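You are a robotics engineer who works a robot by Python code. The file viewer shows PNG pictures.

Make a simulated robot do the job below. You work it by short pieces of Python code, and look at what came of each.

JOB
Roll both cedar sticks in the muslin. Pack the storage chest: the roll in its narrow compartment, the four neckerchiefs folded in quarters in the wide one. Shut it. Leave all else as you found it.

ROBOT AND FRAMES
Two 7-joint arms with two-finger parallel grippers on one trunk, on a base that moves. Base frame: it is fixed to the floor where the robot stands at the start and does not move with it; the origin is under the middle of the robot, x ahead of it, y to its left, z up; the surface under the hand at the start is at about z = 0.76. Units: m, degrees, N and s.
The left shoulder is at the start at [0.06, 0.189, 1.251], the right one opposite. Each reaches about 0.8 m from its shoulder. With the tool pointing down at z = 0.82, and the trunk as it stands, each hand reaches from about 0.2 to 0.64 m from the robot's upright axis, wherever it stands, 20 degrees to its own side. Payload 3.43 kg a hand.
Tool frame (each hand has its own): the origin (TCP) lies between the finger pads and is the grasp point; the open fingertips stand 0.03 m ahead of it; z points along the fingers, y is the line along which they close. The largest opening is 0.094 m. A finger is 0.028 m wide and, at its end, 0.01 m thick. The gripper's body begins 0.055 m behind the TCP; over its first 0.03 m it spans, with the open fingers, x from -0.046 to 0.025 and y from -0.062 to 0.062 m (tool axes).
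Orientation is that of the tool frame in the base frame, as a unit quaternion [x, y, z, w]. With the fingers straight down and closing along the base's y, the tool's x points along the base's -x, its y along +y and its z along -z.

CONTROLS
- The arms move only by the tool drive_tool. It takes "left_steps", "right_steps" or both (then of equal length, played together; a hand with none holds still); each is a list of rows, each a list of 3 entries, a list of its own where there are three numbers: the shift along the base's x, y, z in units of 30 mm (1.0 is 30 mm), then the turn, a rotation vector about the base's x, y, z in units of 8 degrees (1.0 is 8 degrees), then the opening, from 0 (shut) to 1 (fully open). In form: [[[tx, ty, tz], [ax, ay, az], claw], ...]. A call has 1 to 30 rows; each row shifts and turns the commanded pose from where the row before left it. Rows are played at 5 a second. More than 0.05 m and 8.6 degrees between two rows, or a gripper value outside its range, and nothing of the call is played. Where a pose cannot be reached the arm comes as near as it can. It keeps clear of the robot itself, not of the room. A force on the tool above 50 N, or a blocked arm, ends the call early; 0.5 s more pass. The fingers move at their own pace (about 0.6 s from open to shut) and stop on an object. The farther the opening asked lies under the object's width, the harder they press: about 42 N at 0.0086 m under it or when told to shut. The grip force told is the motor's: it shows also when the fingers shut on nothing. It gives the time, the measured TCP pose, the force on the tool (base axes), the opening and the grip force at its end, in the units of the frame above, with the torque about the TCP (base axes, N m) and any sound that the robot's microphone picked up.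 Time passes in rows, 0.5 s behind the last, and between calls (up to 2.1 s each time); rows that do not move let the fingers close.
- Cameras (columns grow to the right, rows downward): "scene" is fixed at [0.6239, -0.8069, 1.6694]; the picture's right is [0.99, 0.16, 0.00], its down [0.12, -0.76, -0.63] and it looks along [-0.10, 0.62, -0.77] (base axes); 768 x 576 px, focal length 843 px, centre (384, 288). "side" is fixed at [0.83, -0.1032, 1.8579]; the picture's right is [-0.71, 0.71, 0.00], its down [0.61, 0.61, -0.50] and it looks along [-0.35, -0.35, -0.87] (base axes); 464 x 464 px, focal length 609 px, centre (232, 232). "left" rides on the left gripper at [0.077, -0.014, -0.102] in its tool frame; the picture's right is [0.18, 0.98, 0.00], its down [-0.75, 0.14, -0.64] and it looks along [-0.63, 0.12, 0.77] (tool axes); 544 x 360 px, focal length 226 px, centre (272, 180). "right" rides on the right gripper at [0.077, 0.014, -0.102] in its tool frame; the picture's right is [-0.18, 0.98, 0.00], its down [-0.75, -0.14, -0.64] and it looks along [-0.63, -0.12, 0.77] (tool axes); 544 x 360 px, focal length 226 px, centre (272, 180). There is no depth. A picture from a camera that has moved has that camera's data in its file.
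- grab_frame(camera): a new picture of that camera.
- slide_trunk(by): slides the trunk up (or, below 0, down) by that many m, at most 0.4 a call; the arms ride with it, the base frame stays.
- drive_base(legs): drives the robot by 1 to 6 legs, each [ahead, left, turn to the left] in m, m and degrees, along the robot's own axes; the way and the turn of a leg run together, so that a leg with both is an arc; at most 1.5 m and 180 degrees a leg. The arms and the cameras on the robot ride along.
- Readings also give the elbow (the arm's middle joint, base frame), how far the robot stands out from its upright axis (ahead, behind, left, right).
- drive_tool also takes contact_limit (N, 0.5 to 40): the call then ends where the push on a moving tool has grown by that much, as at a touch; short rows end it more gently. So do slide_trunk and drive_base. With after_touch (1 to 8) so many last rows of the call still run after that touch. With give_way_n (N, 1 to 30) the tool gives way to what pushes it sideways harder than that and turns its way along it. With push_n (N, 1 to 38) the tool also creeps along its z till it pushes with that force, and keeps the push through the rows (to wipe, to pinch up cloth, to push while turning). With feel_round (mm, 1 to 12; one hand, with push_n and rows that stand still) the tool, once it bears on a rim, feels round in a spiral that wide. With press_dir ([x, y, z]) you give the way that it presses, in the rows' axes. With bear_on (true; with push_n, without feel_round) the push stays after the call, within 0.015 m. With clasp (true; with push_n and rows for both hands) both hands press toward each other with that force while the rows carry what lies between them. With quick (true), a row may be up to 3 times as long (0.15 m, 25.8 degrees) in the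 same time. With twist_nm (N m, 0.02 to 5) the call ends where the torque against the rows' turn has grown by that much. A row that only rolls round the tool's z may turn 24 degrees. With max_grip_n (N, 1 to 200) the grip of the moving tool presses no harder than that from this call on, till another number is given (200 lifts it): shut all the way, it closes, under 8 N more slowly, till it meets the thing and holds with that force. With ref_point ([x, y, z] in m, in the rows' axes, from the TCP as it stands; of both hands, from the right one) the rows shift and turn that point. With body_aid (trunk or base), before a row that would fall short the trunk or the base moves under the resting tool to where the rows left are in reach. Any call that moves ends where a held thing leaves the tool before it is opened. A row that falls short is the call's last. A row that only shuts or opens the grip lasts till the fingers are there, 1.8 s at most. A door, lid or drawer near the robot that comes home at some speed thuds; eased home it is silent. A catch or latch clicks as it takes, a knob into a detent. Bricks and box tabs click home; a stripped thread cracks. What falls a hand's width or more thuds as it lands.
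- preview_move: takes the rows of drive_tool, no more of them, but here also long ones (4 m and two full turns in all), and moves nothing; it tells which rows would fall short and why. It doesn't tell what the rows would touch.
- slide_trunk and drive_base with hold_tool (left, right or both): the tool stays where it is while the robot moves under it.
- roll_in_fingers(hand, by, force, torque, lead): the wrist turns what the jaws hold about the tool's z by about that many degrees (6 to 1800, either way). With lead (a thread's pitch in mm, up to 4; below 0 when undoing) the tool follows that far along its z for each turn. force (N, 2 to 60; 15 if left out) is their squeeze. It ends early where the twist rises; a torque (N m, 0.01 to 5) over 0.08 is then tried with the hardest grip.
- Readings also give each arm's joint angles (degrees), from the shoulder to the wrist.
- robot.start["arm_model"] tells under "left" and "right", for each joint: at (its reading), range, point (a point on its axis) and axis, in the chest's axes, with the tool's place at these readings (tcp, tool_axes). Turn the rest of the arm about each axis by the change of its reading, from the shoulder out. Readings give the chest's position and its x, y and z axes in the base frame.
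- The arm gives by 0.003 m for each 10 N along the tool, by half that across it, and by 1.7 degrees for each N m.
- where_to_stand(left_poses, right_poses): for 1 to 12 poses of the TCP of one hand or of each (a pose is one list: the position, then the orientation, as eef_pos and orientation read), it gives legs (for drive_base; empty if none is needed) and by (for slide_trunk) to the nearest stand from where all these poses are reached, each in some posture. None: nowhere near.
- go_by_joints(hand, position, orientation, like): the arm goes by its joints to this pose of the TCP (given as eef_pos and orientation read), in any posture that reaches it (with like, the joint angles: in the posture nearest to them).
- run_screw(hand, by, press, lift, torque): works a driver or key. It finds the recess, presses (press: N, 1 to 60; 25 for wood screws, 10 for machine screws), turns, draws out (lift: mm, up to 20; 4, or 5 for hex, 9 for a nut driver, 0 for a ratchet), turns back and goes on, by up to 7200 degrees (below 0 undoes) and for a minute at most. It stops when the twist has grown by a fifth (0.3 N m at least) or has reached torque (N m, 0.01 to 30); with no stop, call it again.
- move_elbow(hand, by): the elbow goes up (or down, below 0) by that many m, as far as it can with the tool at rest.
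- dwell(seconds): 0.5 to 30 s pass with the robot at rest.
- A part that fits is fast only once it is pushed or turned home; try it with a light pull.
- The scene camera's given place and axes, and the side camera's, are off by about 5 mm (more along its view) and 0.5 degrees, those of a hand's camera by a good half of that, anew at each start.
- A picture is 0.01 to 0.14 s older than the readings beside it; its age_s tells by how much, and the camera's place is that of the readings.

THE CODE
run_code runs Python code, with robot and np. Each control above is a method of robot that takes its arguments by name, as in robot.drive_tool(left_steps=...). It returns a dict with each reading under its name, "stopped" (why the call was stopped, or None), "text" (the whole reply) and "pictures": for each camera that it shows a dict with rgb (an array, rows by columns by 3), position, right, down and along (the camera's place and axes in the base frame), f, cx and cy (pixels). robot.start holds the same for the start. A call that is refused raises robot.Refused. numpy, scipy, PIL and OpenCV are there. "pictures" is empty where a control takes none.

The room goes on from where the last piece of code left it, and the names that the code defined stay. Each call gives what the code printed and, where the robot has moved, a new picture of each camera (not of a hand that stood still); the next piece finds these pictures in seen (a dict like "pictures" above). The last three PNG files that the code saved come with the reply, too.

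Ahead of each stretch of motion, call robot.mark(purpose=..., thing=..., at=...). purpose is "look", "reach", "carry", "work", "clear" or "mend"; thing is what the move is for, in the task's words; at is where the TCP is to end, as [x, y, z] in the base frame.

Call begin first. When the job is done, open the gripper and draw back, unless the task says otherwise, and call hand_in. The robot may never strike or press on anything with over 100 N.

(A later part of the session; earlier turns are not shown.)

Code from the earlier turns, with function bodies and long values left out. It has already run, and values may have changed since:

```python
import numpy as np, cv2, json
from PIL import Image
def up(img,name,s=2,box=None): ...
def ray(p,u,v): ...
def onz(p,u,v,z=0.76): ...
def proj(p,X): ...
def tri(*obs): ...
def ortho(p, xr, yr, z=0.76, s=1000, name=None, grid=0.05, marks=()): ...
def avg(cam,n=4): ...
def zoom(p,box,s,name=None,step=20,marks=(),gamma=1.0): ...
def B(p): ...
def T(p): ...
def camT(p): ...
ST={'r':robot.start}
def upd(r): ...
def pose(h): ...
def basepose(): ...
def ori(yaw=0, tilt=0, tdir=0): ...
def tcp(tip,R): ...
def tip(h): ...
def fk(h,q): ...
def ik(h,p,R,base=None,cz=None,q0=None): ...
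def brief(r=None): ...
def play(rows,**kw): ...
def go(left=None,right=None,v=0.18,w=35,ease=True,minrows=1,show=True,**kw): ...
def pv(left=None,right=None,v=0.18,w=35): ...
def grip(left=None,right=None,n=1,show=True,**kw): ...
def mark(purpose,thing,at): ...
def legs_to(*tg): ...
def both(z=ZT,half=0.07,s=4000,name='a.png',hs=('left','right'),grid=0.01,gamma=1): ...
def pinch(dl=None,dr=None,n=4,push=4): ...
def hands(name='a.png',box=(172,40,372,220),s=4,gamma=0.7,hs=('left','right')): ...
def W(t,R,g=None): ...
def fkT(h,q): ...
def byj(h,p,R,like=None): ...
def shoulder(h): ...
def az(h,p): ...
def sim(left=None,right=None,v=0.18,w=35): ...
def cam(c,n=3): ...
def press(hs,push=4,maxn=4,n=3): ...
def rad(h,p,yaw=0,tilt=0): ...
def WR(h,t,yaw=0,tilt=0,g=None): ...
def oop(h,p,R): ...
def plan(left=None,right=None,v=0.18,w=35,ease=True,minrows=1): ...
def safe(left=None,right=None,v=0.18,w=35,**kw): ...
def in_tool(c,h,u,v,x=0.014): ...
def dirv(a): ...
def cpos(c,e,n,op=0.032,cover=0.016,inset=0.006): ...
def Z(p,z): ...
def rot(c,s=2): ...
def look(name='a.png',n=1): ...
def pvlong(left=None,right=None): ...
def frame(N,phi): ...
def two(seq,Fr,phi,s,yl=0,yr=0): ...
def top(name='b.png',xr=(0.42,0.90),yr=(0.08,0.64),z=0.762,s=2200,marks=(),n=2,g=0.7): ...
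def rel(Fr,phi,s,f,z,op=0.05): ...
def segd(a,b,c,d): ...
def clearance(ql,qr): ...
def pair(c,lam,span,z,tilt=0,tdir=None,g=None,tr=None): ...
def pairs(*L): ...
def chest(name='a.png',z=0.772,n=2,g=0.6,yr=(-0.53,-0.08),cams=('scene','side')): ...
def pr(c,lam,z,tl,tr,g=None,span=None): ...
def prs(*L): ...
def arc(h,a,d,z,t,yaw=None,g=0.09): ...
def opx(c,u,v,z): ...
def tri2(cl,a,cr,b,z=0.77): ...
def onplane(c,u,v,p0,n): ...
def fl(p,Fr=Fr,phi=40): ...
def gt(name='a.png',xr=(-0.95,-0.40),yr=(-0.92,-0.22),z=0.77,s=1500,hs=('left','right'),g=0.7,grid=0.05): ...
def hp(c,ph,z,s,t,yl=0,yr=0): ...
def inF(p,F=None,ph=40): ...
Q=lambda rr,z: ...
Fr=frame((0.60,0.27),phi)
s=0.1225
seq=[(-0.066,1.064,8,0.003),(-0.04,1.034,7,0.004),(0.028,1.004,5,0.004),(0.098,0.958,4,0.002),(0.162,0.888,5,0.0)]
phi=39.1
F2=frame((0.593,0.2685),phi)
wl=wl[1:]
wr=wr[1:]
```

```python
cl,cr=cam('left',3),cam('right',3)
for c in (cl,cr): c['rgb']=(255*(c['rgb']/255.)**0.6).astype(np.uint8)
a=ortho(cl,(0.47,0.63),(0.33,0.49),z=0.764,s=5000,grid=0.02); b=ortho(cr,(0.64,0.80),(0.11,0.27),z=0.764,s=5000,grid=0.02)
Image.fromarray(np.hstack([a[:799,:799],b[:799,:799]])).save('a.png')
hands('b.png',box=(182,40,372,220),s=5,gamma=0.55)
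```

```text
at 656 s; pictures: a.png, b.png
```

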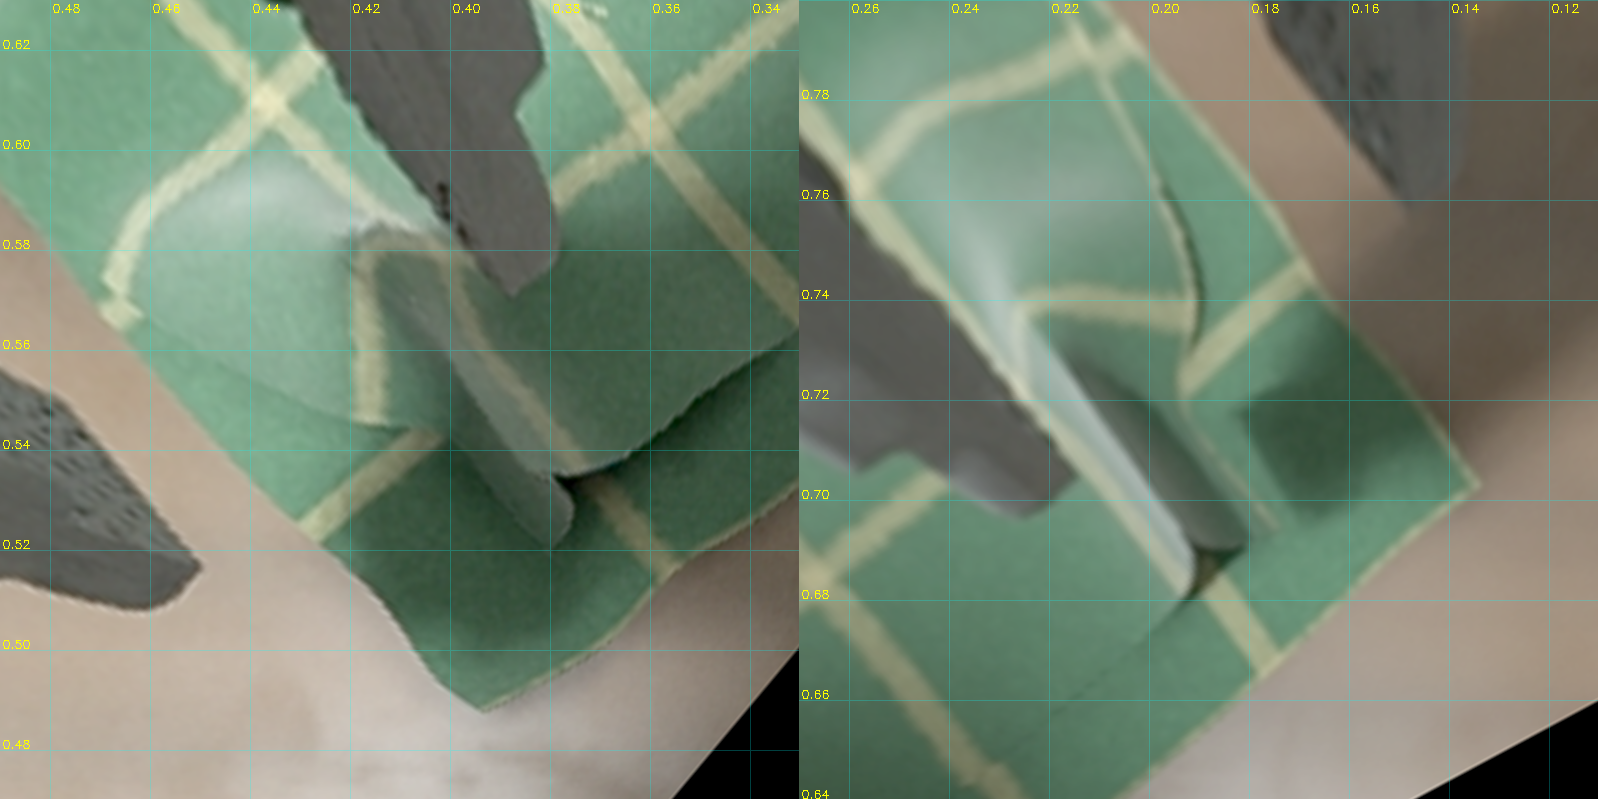

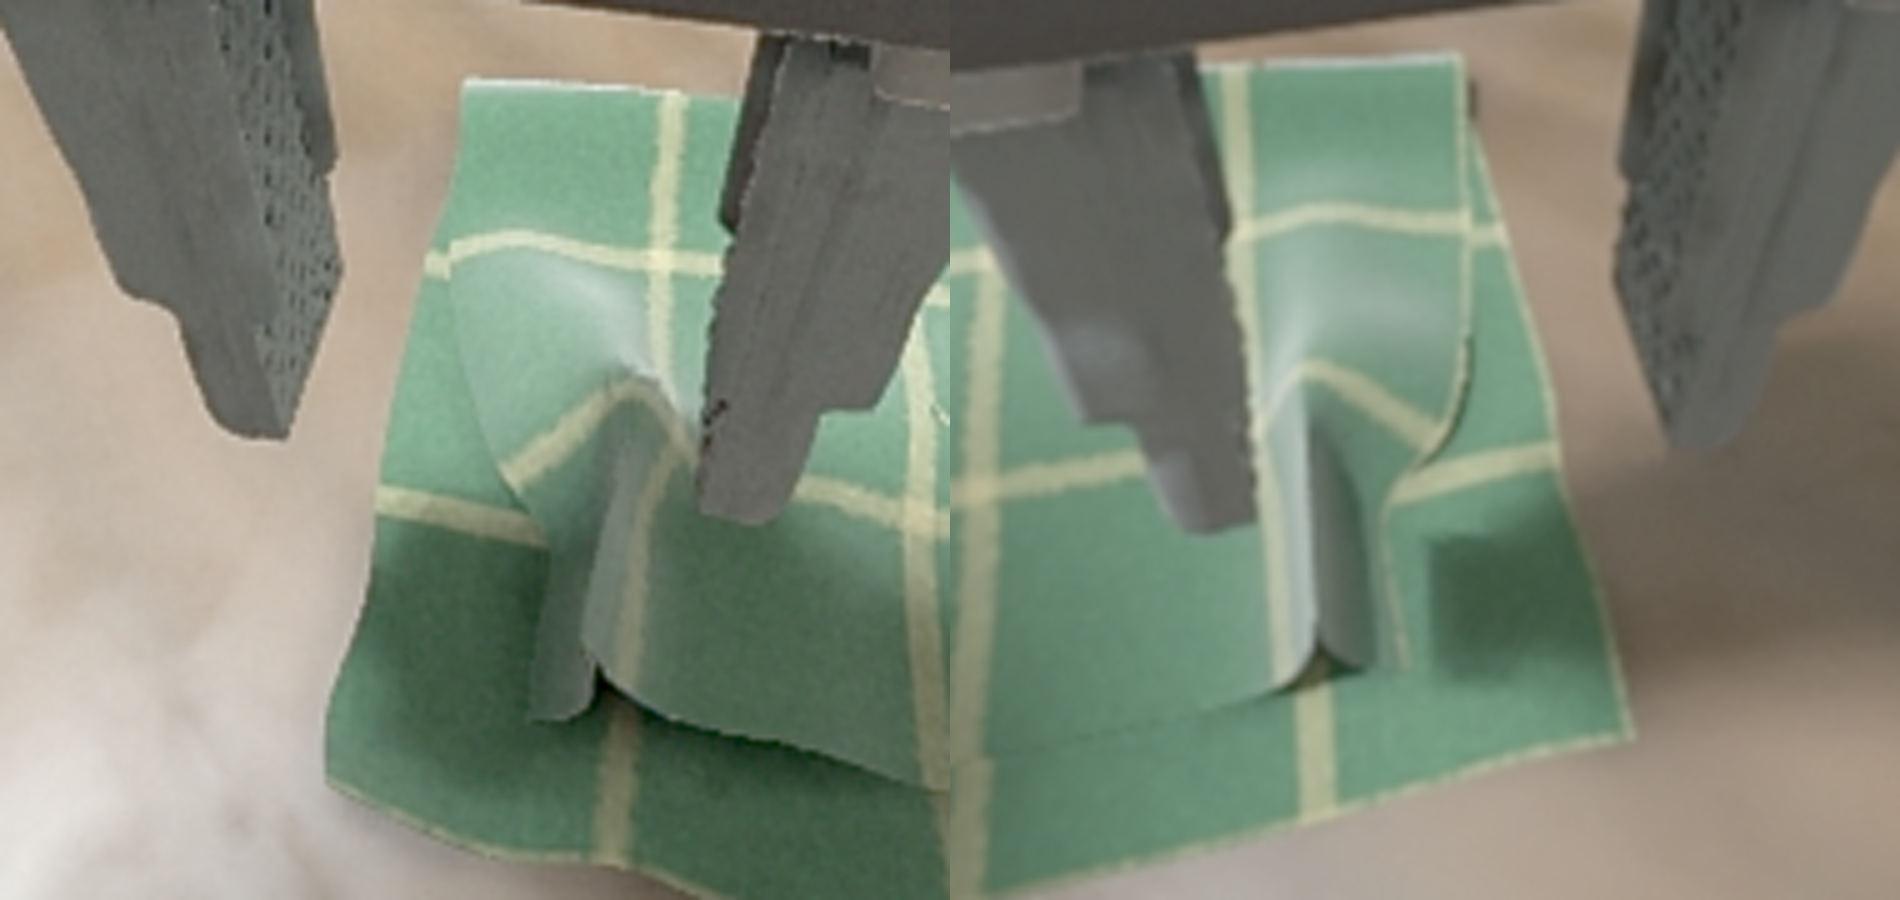

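```python
for h,p,y,t in (('left',F2(0.152,0.002,0.765),phi-180,0),('right',F2(0.011,0,0.765),phi,5),('right',F2(0.011,0,0.765),phi,3),('right',F2(0.011,0,0.765),phi,0)):
    R=rad(h,p,y,t); q=np.array(ST['r'][h+'_joint angles'],float)
    if h=='left': q[5]=20; q[6]=-120
    print(h,t,ik(h,tcp(p,R),R,q0=q))
```

```text
left 0 (array([ -18.,   80.,   21.,   48.,   -0.,   31., -123.]), 0.0, 0.0)
right 5 (array([-23.,  62.,  38.,  74.,   7.,   1., -24.]), 0.0, 0.0)
right 3 (array([-23.,  61.,  42.,  69.,   1.,   5., -17.]), 0.0, 0.0)
right 0 (array([-23.,  62.,  40.,  67.,   0.,  11., -17.]), 0.0, 0.0)
at 656 s; pictures: none, as the robot has not moved
```

```python
ML=F2(0.152,0.002,0); MR=F2(0.011,0,0)
wl=[WR('left',(0.60,0.385,0.855),-10,3,0.046),WR('left',(0.68,0.375,0.845),-100,0,0.042),WR('left',(ML[0],ML[1],0.80),phi-180,0,0.042)]
wr=[WR('right',(0.68,0.195,0.85),phi,0,0.046),WR('right',(0.625,0.245,0.83),phi,1,0.042),WR('right',(MR[0],MR[1],0.795),phi,3,0.042)]
sim(wl,wr,0.14,w=42)
mark('reach','green neckerchief',(MR[0],MR[1],0.765))
r=safe(wl,wr,v=0.14,w=42)
both(z=0.764,half=0.07,s=5000,name='a.png',gamma=0.7)
```

```text
left [(0, -5, 48), (-8, 0, 40), (0, 5, 15), (0, 9, -2), (0, 13, -19), (0, 16, -36), (0, 19, -53), (0, 23, -70), (0, 26, -86), (0, 28, -103), (0, 30, -119), (0, 30, -123)]
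right [(0, 27, -33), (0, 25, -32), (0, 24, -31), (0, 22, -30), (0, 20, -29), (0, 18, -27), (0, 16, -26), (0, 14, -24), (0, 12, -22), (0, 9, -20), (1, 6, -18), (1, 6, -17)]
  l tip [0.7096 0.3662 0.7995] z [-0. -0. -1.] y [ 0.63 -0.78  0.  ] w 0.0414 g 0.0 F [-0.2 -1.   0.7] q [-17, 73, 21, 57, 0, 30, -124]
  r tip [0.6008 0.2758 0.7951] z [ 0.05  0.02 -1.  ] y [-0.63  0.77 -0.01] w 0.0441 g 0.0 F [-0.1  0.1  0.2] q [-23, 54, 43, 74, 0, 6, -16]
  t 661.0 base [ 0.2    0.322 -0.1  ] cz 1.252 stopped: None
  >> left joints allow a turn about the tool's z of: [50.0, -290.0] | right joints allow a turn about the tool's z of: [190.0, -150.0]
at 661 s; pictures: scene, right, left, side, a.png
```

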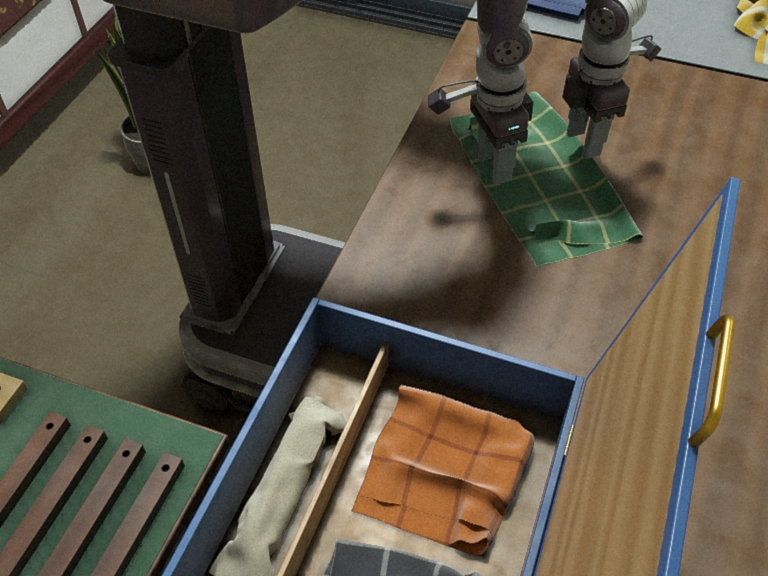

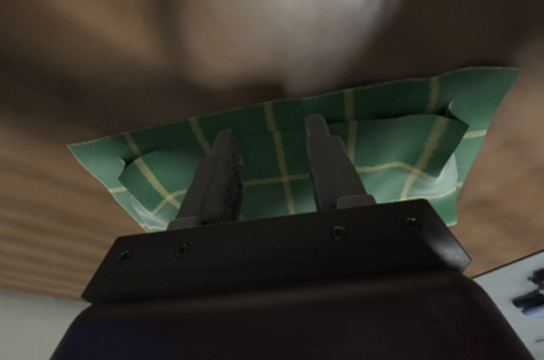

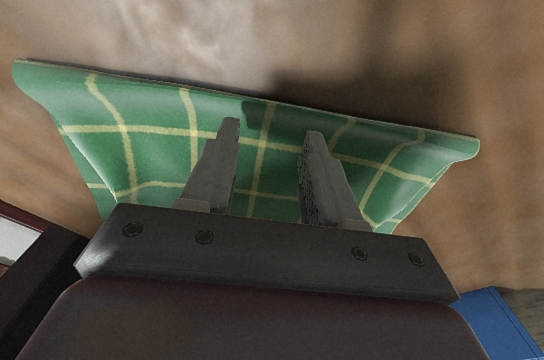

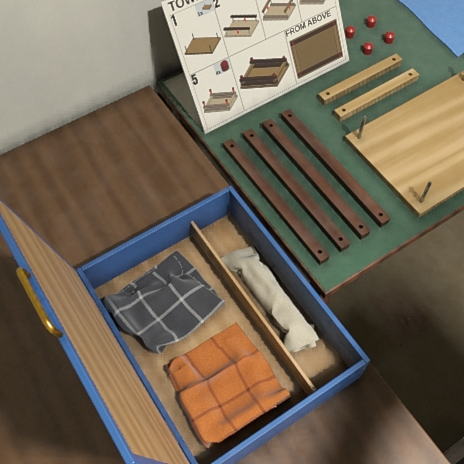

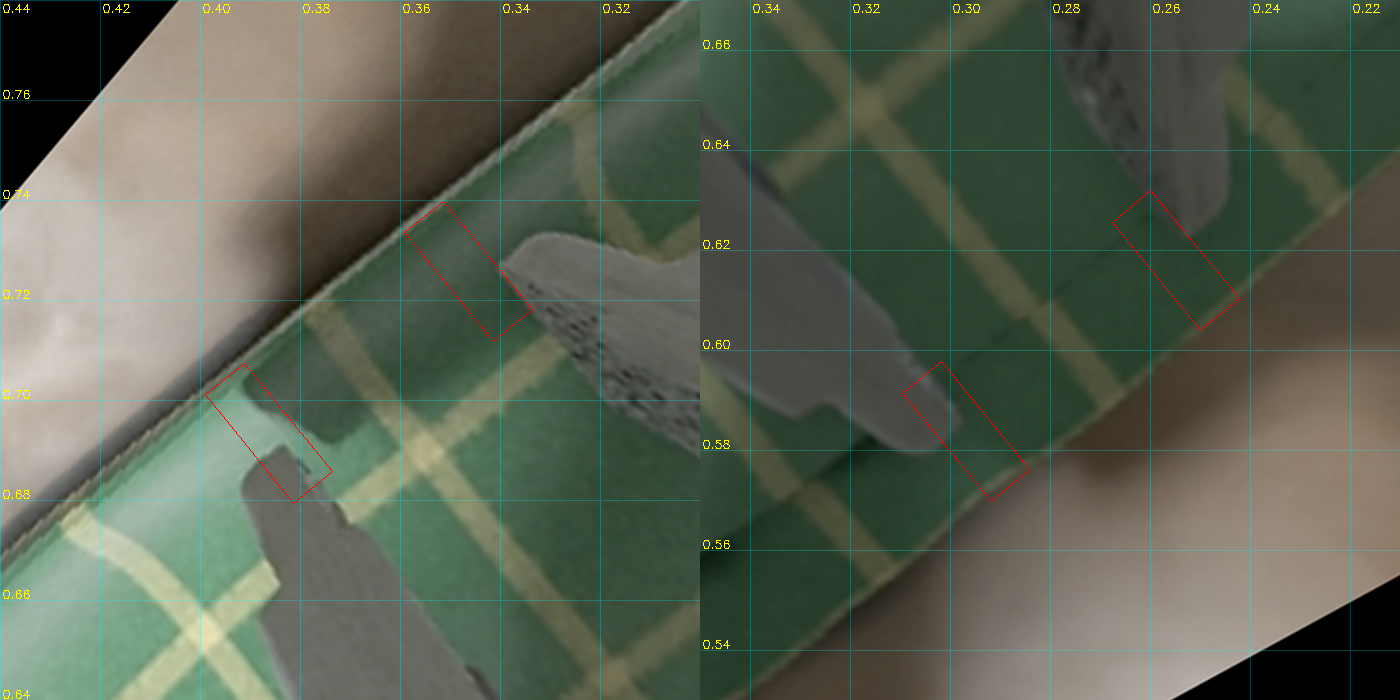

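```python
MR=F2(0.011,-0.003,0); ML=F2(0.1515,0.001,0)
r=safe([WR('left',(ML[0],ML[1],0.765),phi-180,0,0.042)],[WR('right',(MR[0],MR[1],0.768),phi,3,0.042)],v=0.06,show=False)
r=press(['left','right'],push=10,maxn=3)
if min(T(r['right_force'])[2],T(r['left_force'])[2])>4:
    r=pinch(np.zeros(3),np.zeros(3),push=10)
else: brief(r)
hands('b.png',box=(122,50,422,220),s=3,gamma=0.55)
```

```text
press [np.float64(12.2), np.float64(11.3)] [np.float64(0.7595), np.float64(0.7636)]
  l tip [0.7104 0.3643 0.7596] z [ 0. -0. -1.] y [ 0.63 -0.78  0.  ] w 0.0038 g 9.3 F [-2.3 -3.   9.1] q [-17, 82, 19, 49, 0, 30, -123]
  r tip [0.6043 0.2739 0.7635] z [ 0.04  0.02 -1.  ] y [-0.63  0.78 -0.01] w 0.0032 g 7.6 F [ 0.9  0.9 10.2] q [-23, 62, 40, 69, 1, 6, -17]
  t 670.6 base [ 0.2    0.322 -0.1  ] cz 1.2517 stopped: None
  >> left joints allow a turn about the tool's z of: [50.0, -290.0] | right joints allow a turn about the tool's z of: [350.0, -320.0]
at 671 s; pictures: scene, right, left, side, b.png
```

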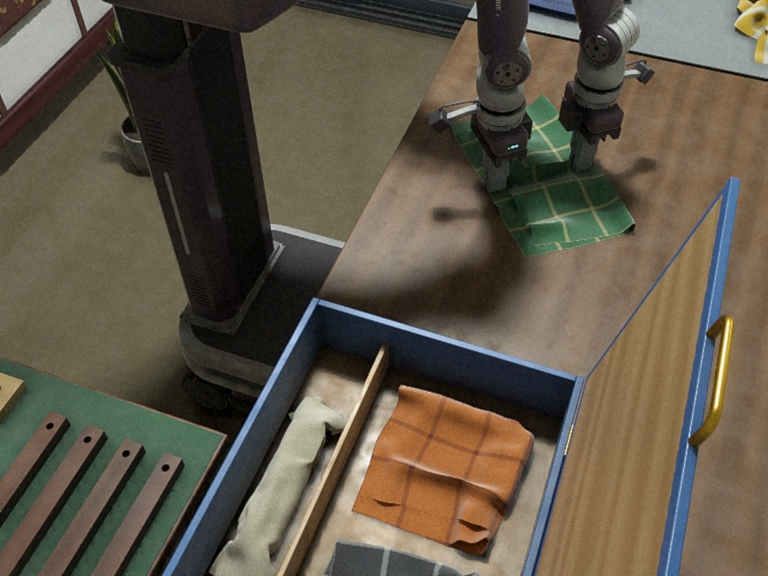

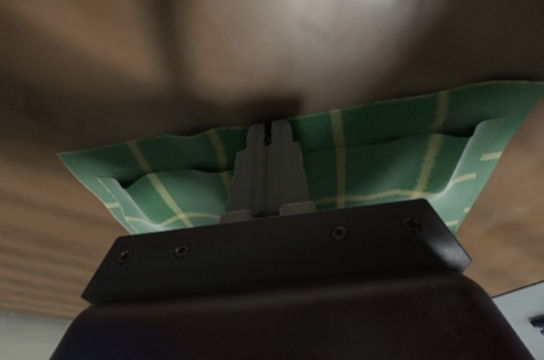

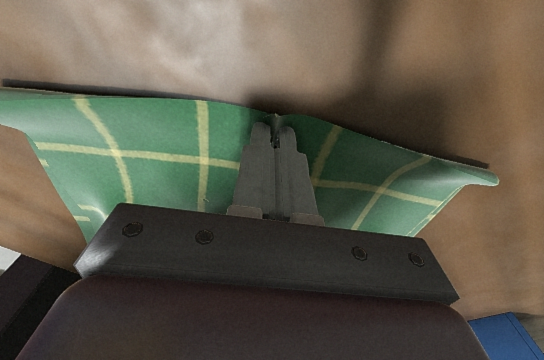

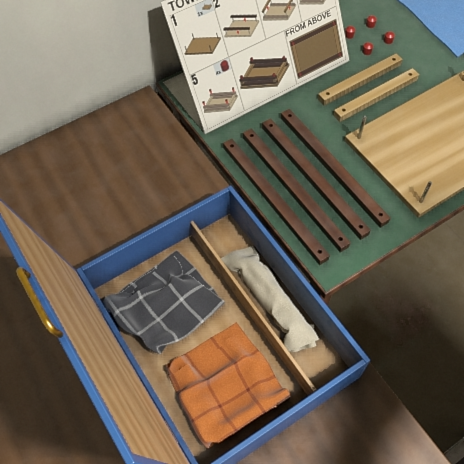

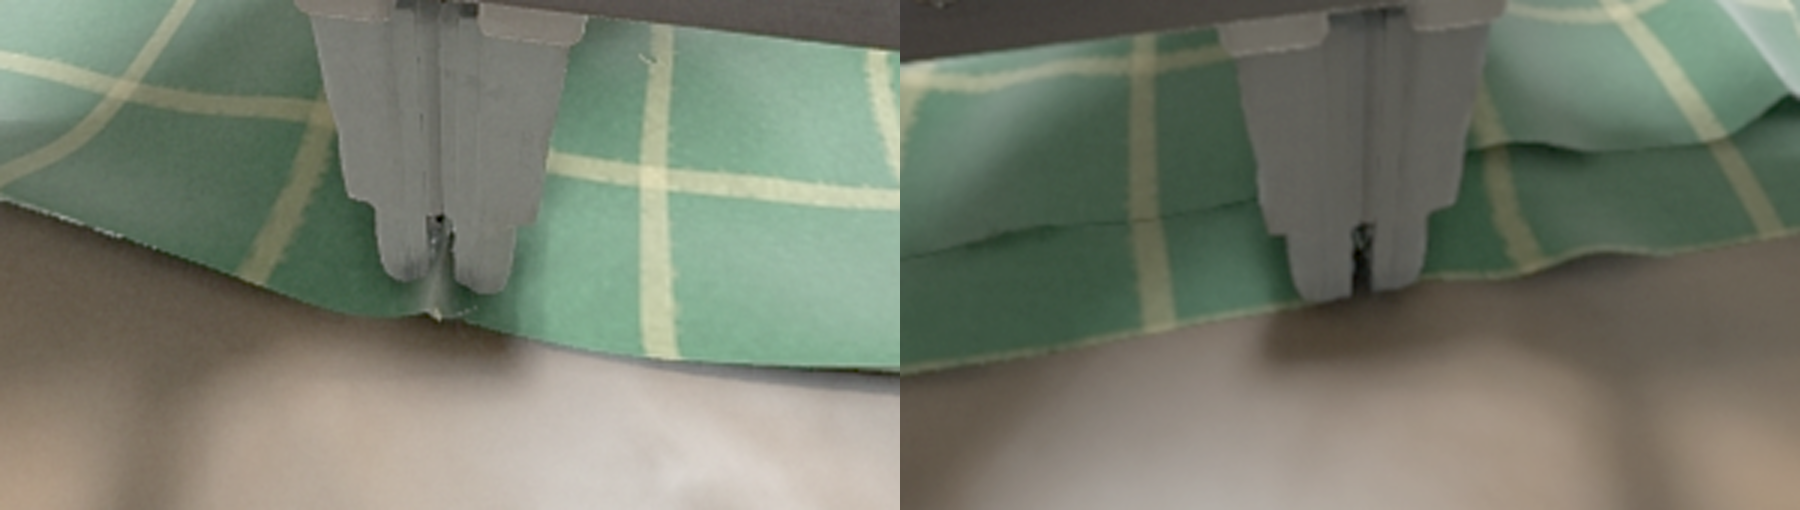

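```python
sp=0.139
wl,wr=prs(((0.660,0.322),39.5,0.80,0,2.5),((0.665,0.33),41,0.92,0,0),((0.63,0.32),65,1.0,0,0),((0.59,0.30),92,1.03,0,0))
sim(wl,wr,0.13)
mark('carry','green neckerchief',(0.59,0.23,1.03))
r=safe(wl,wr,v=[0.07,0.12,0.14,0.12])
c=cam('scene',2)
im=c['rgb'][0:260,400:660]
Image.fromarray(cv2.resize((255*(im/255.)**0.6).astype(np.uint8),None,fx=4,fy=4,interpolation=cv2.INTER_CUBIC)).save('a.png')
chest('b.png')
```

```text
left [(0, 31, -123), (0, 32, -123), (0, 35, -123), (0, 37, -115), (0, 35, -101), (0, 33, -86), (0, 31, -69), (0, 30, -65)]
right [(1, 8, -18), (0, 13, -18), (0, 19, -18), (0, 24, -26), (0, 27, -41), (0, 29, -56), (0, 30, -72), (0, 30, -76)]
  l tip [0.5864 0.3698 1.0255] z [-0.01 -0.   -1.  ] y [ 1.    0.03 -0.01] w 0.0019 g 41.9 F [-0.2 -0.5  0. ] q [-23, 19, 30, 102, 0, 30, -66]
  r tip [0.5921 0.2294 1.0264] z [ 0.    0.01 -1.  ] y [-1.   -0.03 -0.  ] w 0.0029 g 7.8 F [-0.1  0.3 -0.1] q [-17, 15, 35, 101, 0, 29, -76]
  t 674.5 base [ 0.2    0.322 -0.1  ] cz 1.2518 stopped: None
  >> left joints allow a turn about the tool's z of: [100.0, -230.0] | right joints allow a turn about the tool's z of: [240.0, -90.0]
at 676 s; pictures: scene, right, left, side, a.png, b.png
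```

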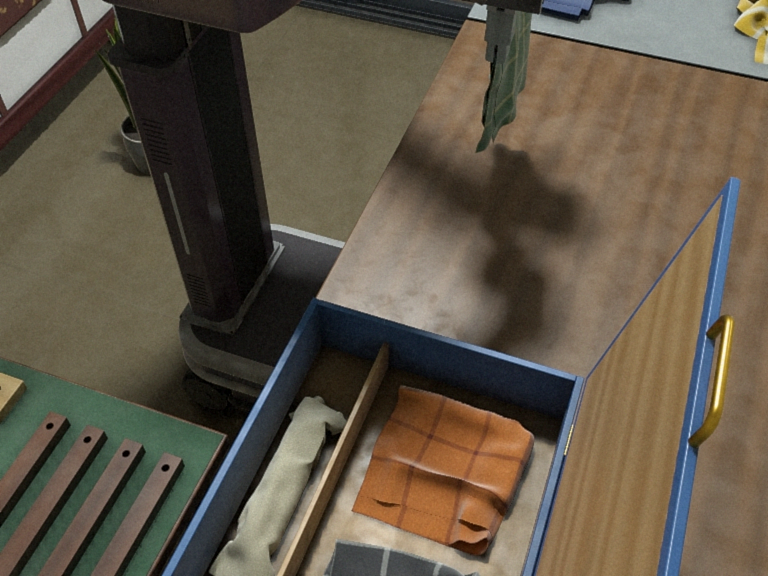

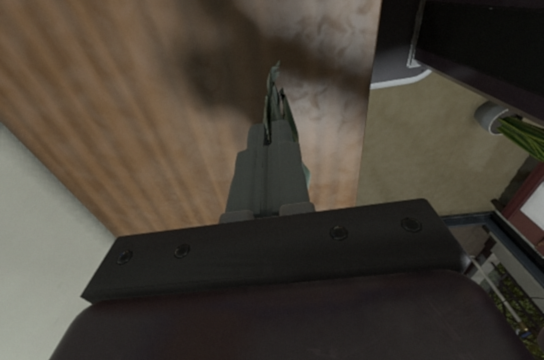

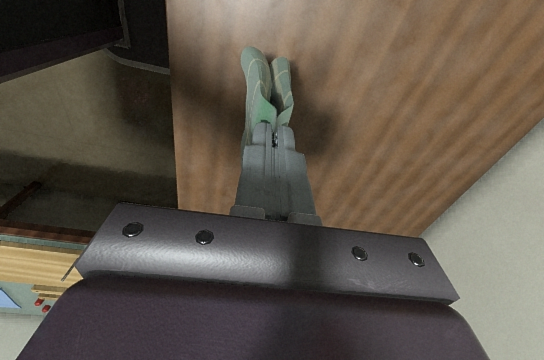

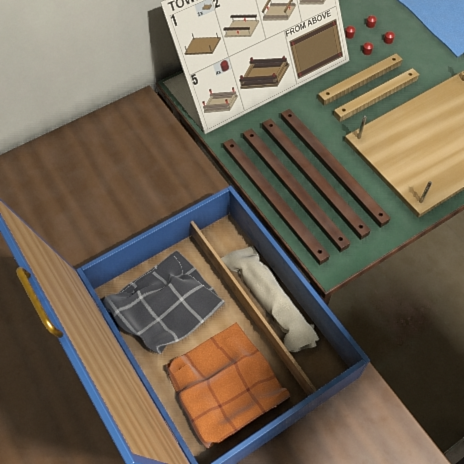

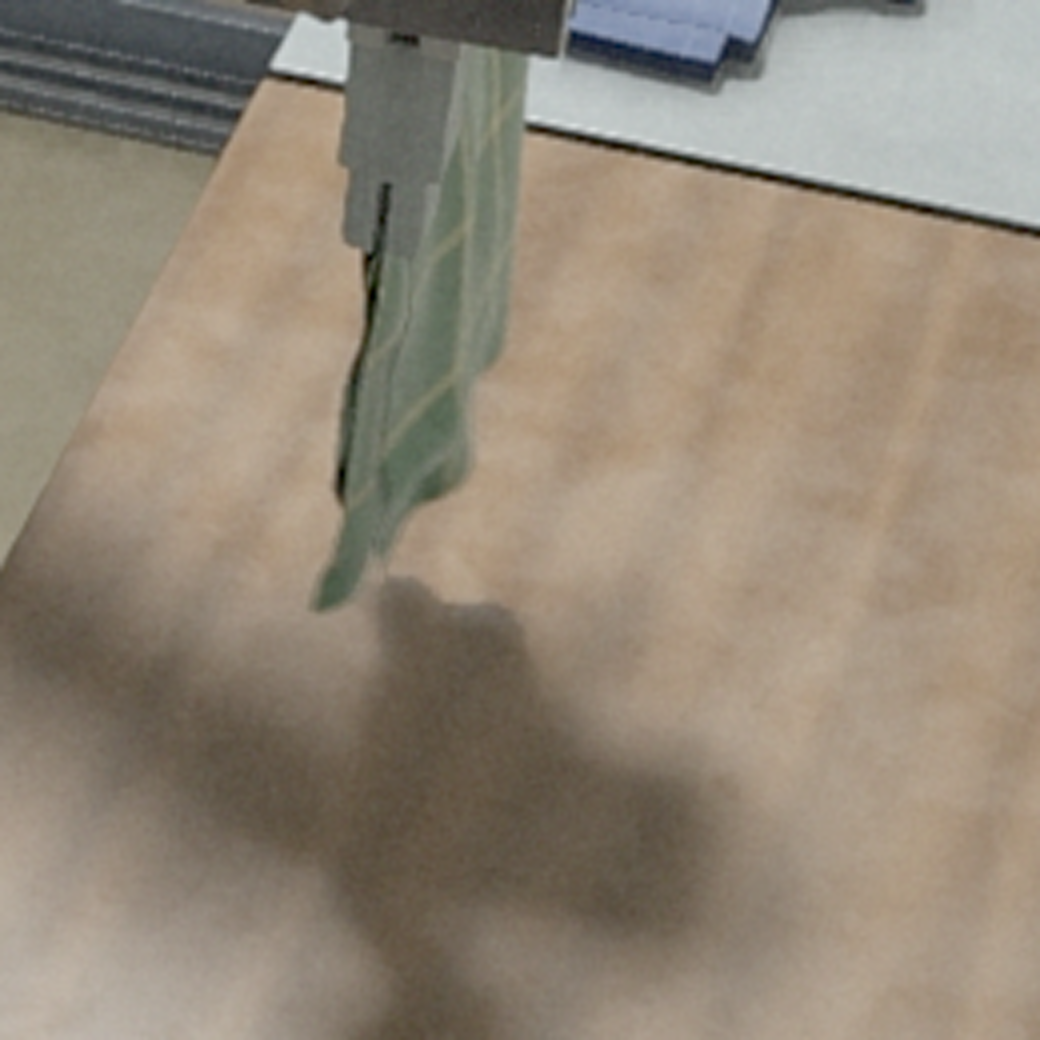

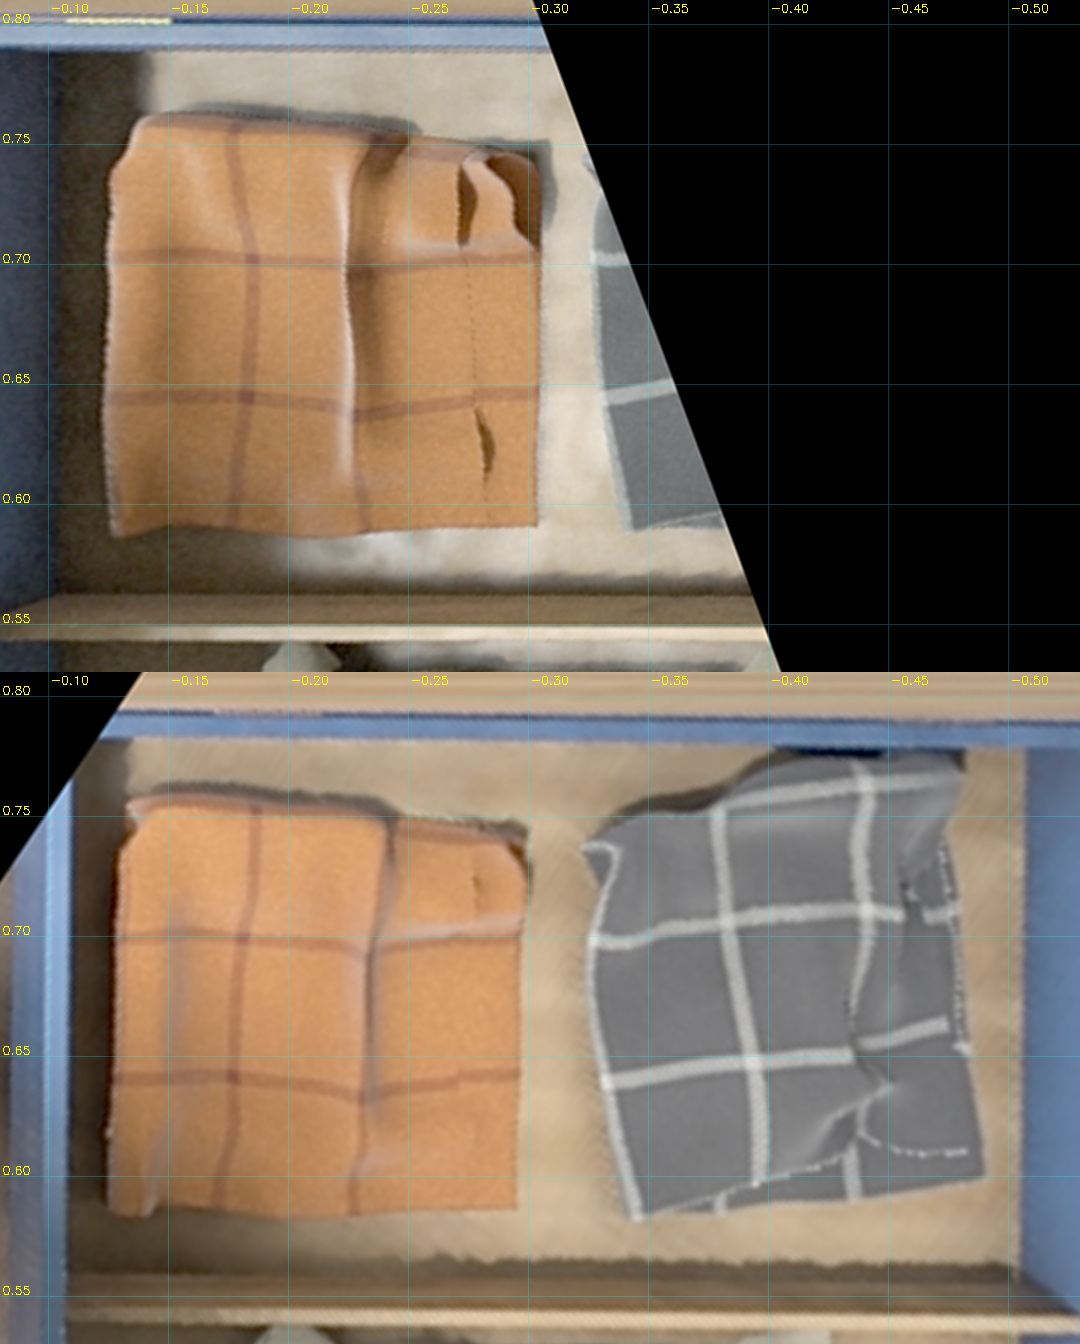

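```python
mark('carry','green neckerchief',(0.667,-0.204,1.03))
r=upd(robot.drive_base(legs=legs_to([0.345,0.048,-25]))); brief(r)
vc=-0.402
seq=(((0.62,-0.27),76,1.04,3,0),((0.525,vc+0.02),82,1.02,6,0),((0.517,vc),85,0.965,8,0),((0.575,vc),88,0.935,9,0),((0.64,vc),90,0.888,12,2),((0.69,vc),90,0.86,15,6),((0.725,vc),90,0.828,17,10),((0.738,vc),90,0.797,18,12))
wl,wr=prs(*seq); sim(wl,wr,0.12); pv(wl,wr,0.12)
```

```text
l tip [ 0.7182 -0.0717  1.0254] z [-0.01  0.   -1.  ] y [ 0.92 -0.39 -0.01] w 0.0019 g 41.8 F [-0.6 -0.2 -0.3] q [-22, 19, 30, 102, 0, 30, -66]
  r tip [ 0.6644 -0.201   1.0261] z [ 0.    0.01 -1.  ] y [-0.92  0.39 -0.  ] w 0.0029 g 7.7 F [-0.3  0.   0. ] q [-17, 15, 35, 101, 0, 29, -76]
  t 678.4 base [  0.341   0.048 -24.9  ] cz 1.2518 stopped: None
left [(0, 32, -59), (0, 34, -50), (0, 35, -41), (0, 37, -33), (0, 39, -25), (0, 41, -19), (0, 41, -14), (0, 36, -10), (0, 34, -12), (0, 31, -14), (0, 28, -17), (0, 26, -20), (0, 24, -24), (0, 24, -26), (0, 24, -26)]
right [(1, 30, -84), (0, 30, -94), (0, 31, -104), (0, 31, -114), (0, 30, -124), (0, 30, -134), (0, 30, -140), (0, 25, -144), (0, 25, -142), (0, 27, -138), (0, 27, -136), (0, 26, -133), (0, 25, -130), (0, 22, -128), (0, 21, -128)]
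29 rows: every row is in reach
at 679 s; pictures: scene, right, left, side
```

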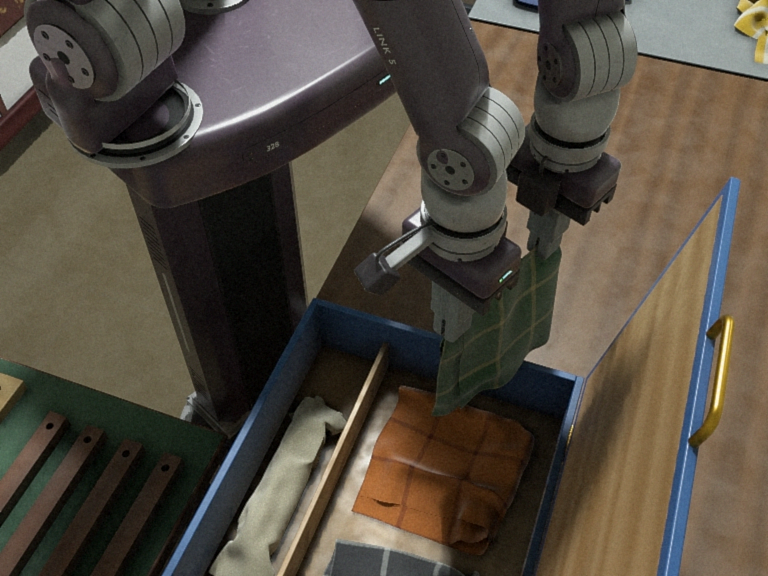

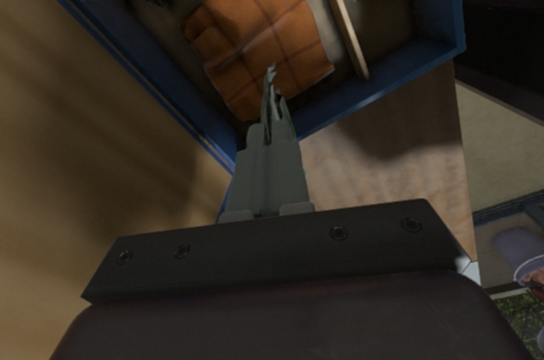

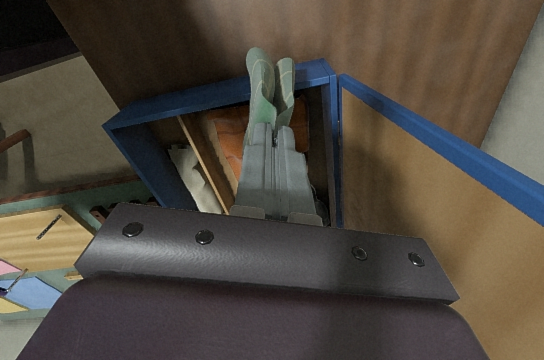

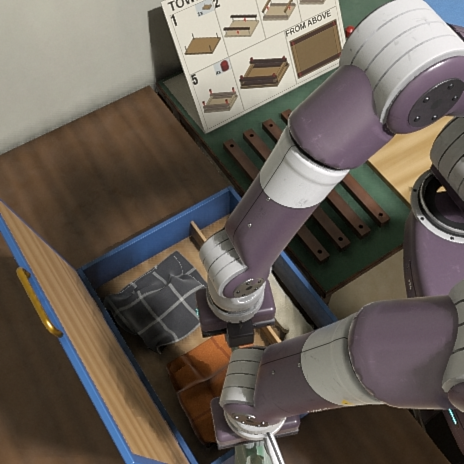

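```python
seq=(((0.62,-0.27),76,1.04,3,0),((0.528,vc+0.02),82,1.02,6,0),((0.52,vc),85,0.968,8,0),((0.575,vc),88,0.937,9,0),((0.64,vc),90,0.89,12,2),((0.69,vc),90,0.86,15,6),((0.725,vc),90,0.828,17,10))
wl,wr=prs(*seq)
mark('carry','green neckerchief',(0.738,vc-0.07,0.797))
r=safe(wl,wr,v=[0.14,0.14,0.09,0.10,0.10,0.10,0.08])
hands('a.png',box=(72,0,472,220),s=2.4,gamma=0.55)
```

```text
l tip [ 0.725  -0.3309  0.8278] z [ 0.12 -0.26 -0.96] y [0.99 0.01 0.13] w 0.0019 g 42.0 F [-0.8  0.  -0.2] q [-40, 76, 18, 47, 0, 22, -25]
  r tip [ 0.7253 -0.4702  0.8282] z [ 0.14 -0.11 -0.98] y [-0.99 -0.01 -0.14] w 0.0029 g 8.1 F [-0.2  0.1  0.2] q [13, 66, 27, 55, 0, 22, -128]
  t 686.0 base [  0.341   0.048 -24.9  ] cz 1.2518 stopped: None
  >> left joints allow a turn about the tool's z of: [140.0, -190.0] | right joints allow a turn about the tool's z of: [300.0, -40.0]
at 686 s; pictures: scene, right, left, side, a.png
```

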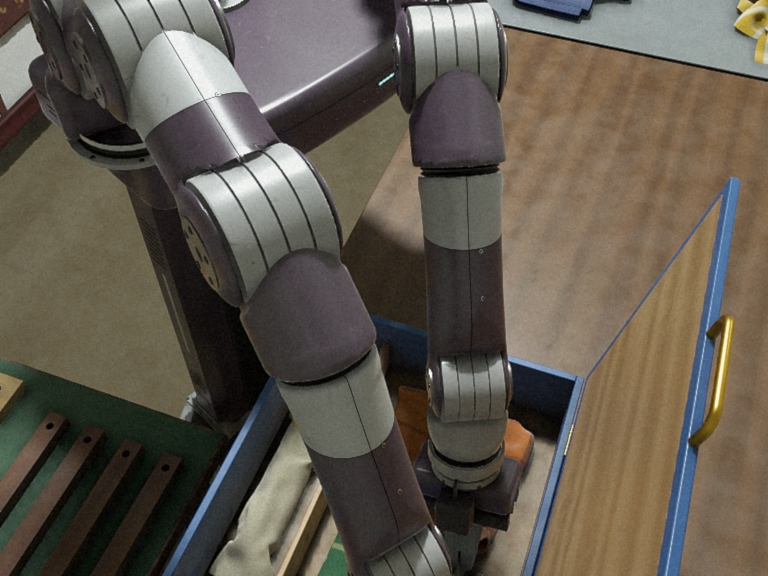

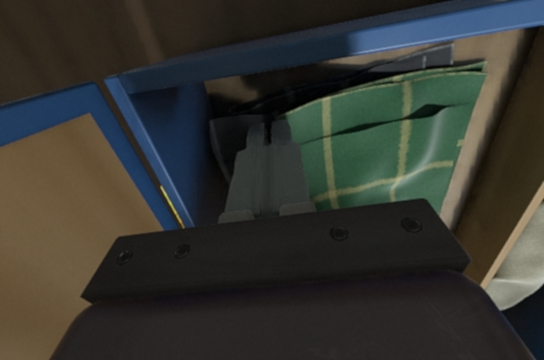

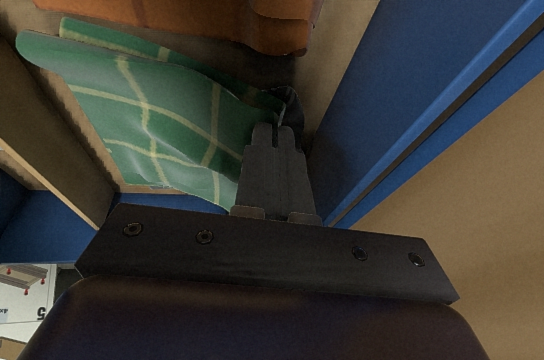

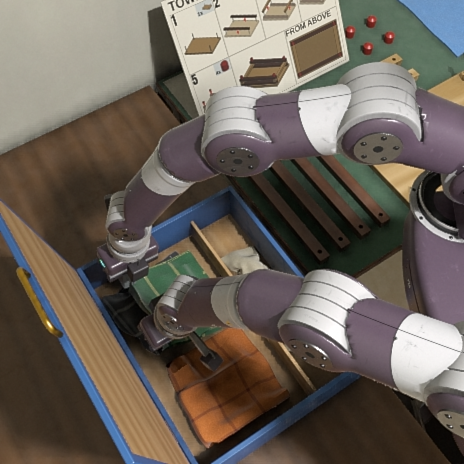

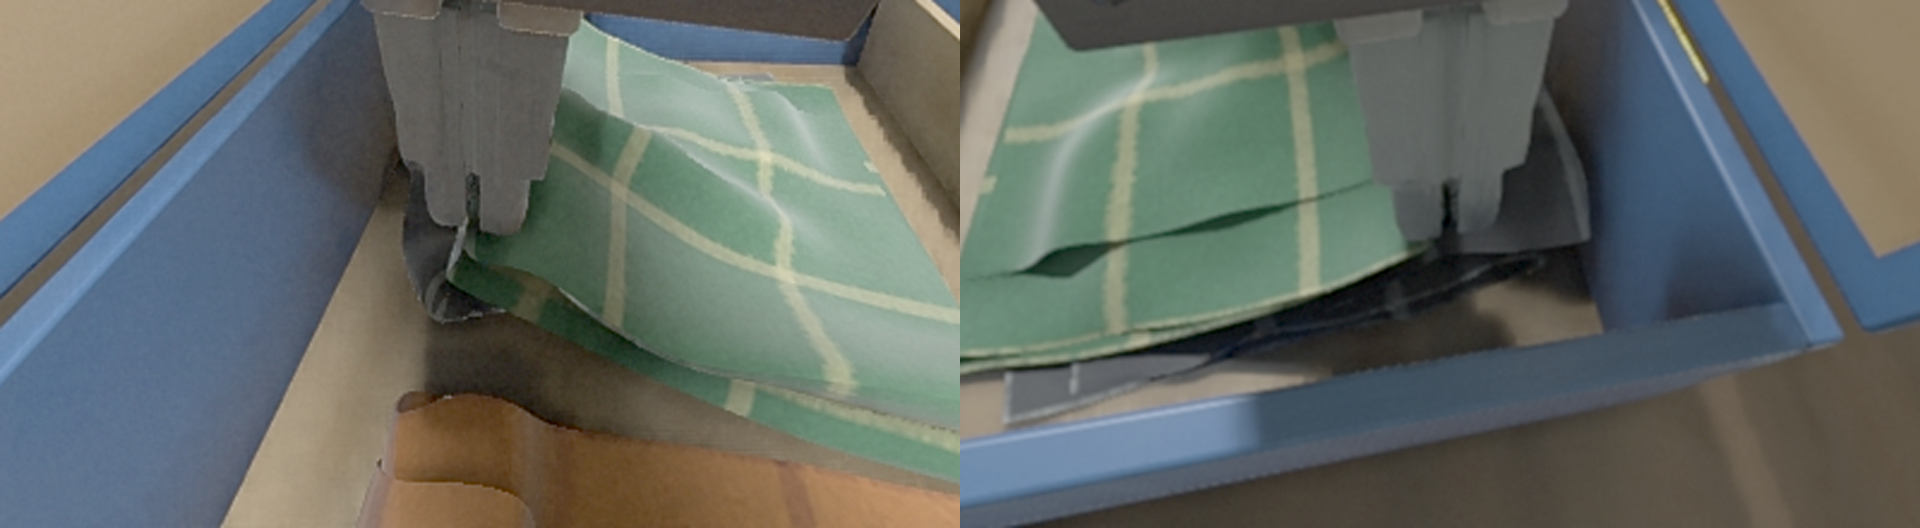

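```python
wl,wr=prs(((0.739,vc),90,0.797,18,12))
r=safe(wl,wr,v=0.06,show=False)
print(T(r['left_force']).round(1),T(r['right_force']).round(1))
mark('clear','green neckerchief',(0.68,vc-0.065,0.95))
wl,wr=prs(((0.744,vc),90,0.801,18,12,0.028),((0.740,vc),90,0.848,17,11,0.032),((0.68,vc+0.03),86,0.96,9,4,0.045,0.17))
r=safe(wl,wr,v=[0.012,0.08,0.16])
hands('a.png',box=(72,0,472,220),s=2.4,gamma=0.55)
```

```text
[-0.7 -0.   0.1] [-0.4  0.2  0.4]
  l tip [ 0.6854 -0.2873  0.9602] z [ 0.07 -0.14 -0.99] y [ 1.   -0.06  0.08] w 0.0449 g 0.0 F [-0.6 -0.3  0. ] q [-42, 48, 22, 68, 0, 31, -27]
  r tip [ 0.6736 -0.4572  0.9604] z [ 0.05 -0.05 -1.  ] y [-1.    0.07 -0.05] w 0.046 g 0.0 F [-0.3  0.   0.1] q [16, 41, 29, 74, 0, 32, -126]
  t 690.2 base [  0.341   0.048 -24.9  ] cz 1.2518 stopped: None
  >> left joints allow a turn about the tool's z of: [140.0, -200.0] | right joints allow a turn about the tool's z of: [290.0, -40.0]
at 690 s; pictures: scene, right, left, side, a.png
```

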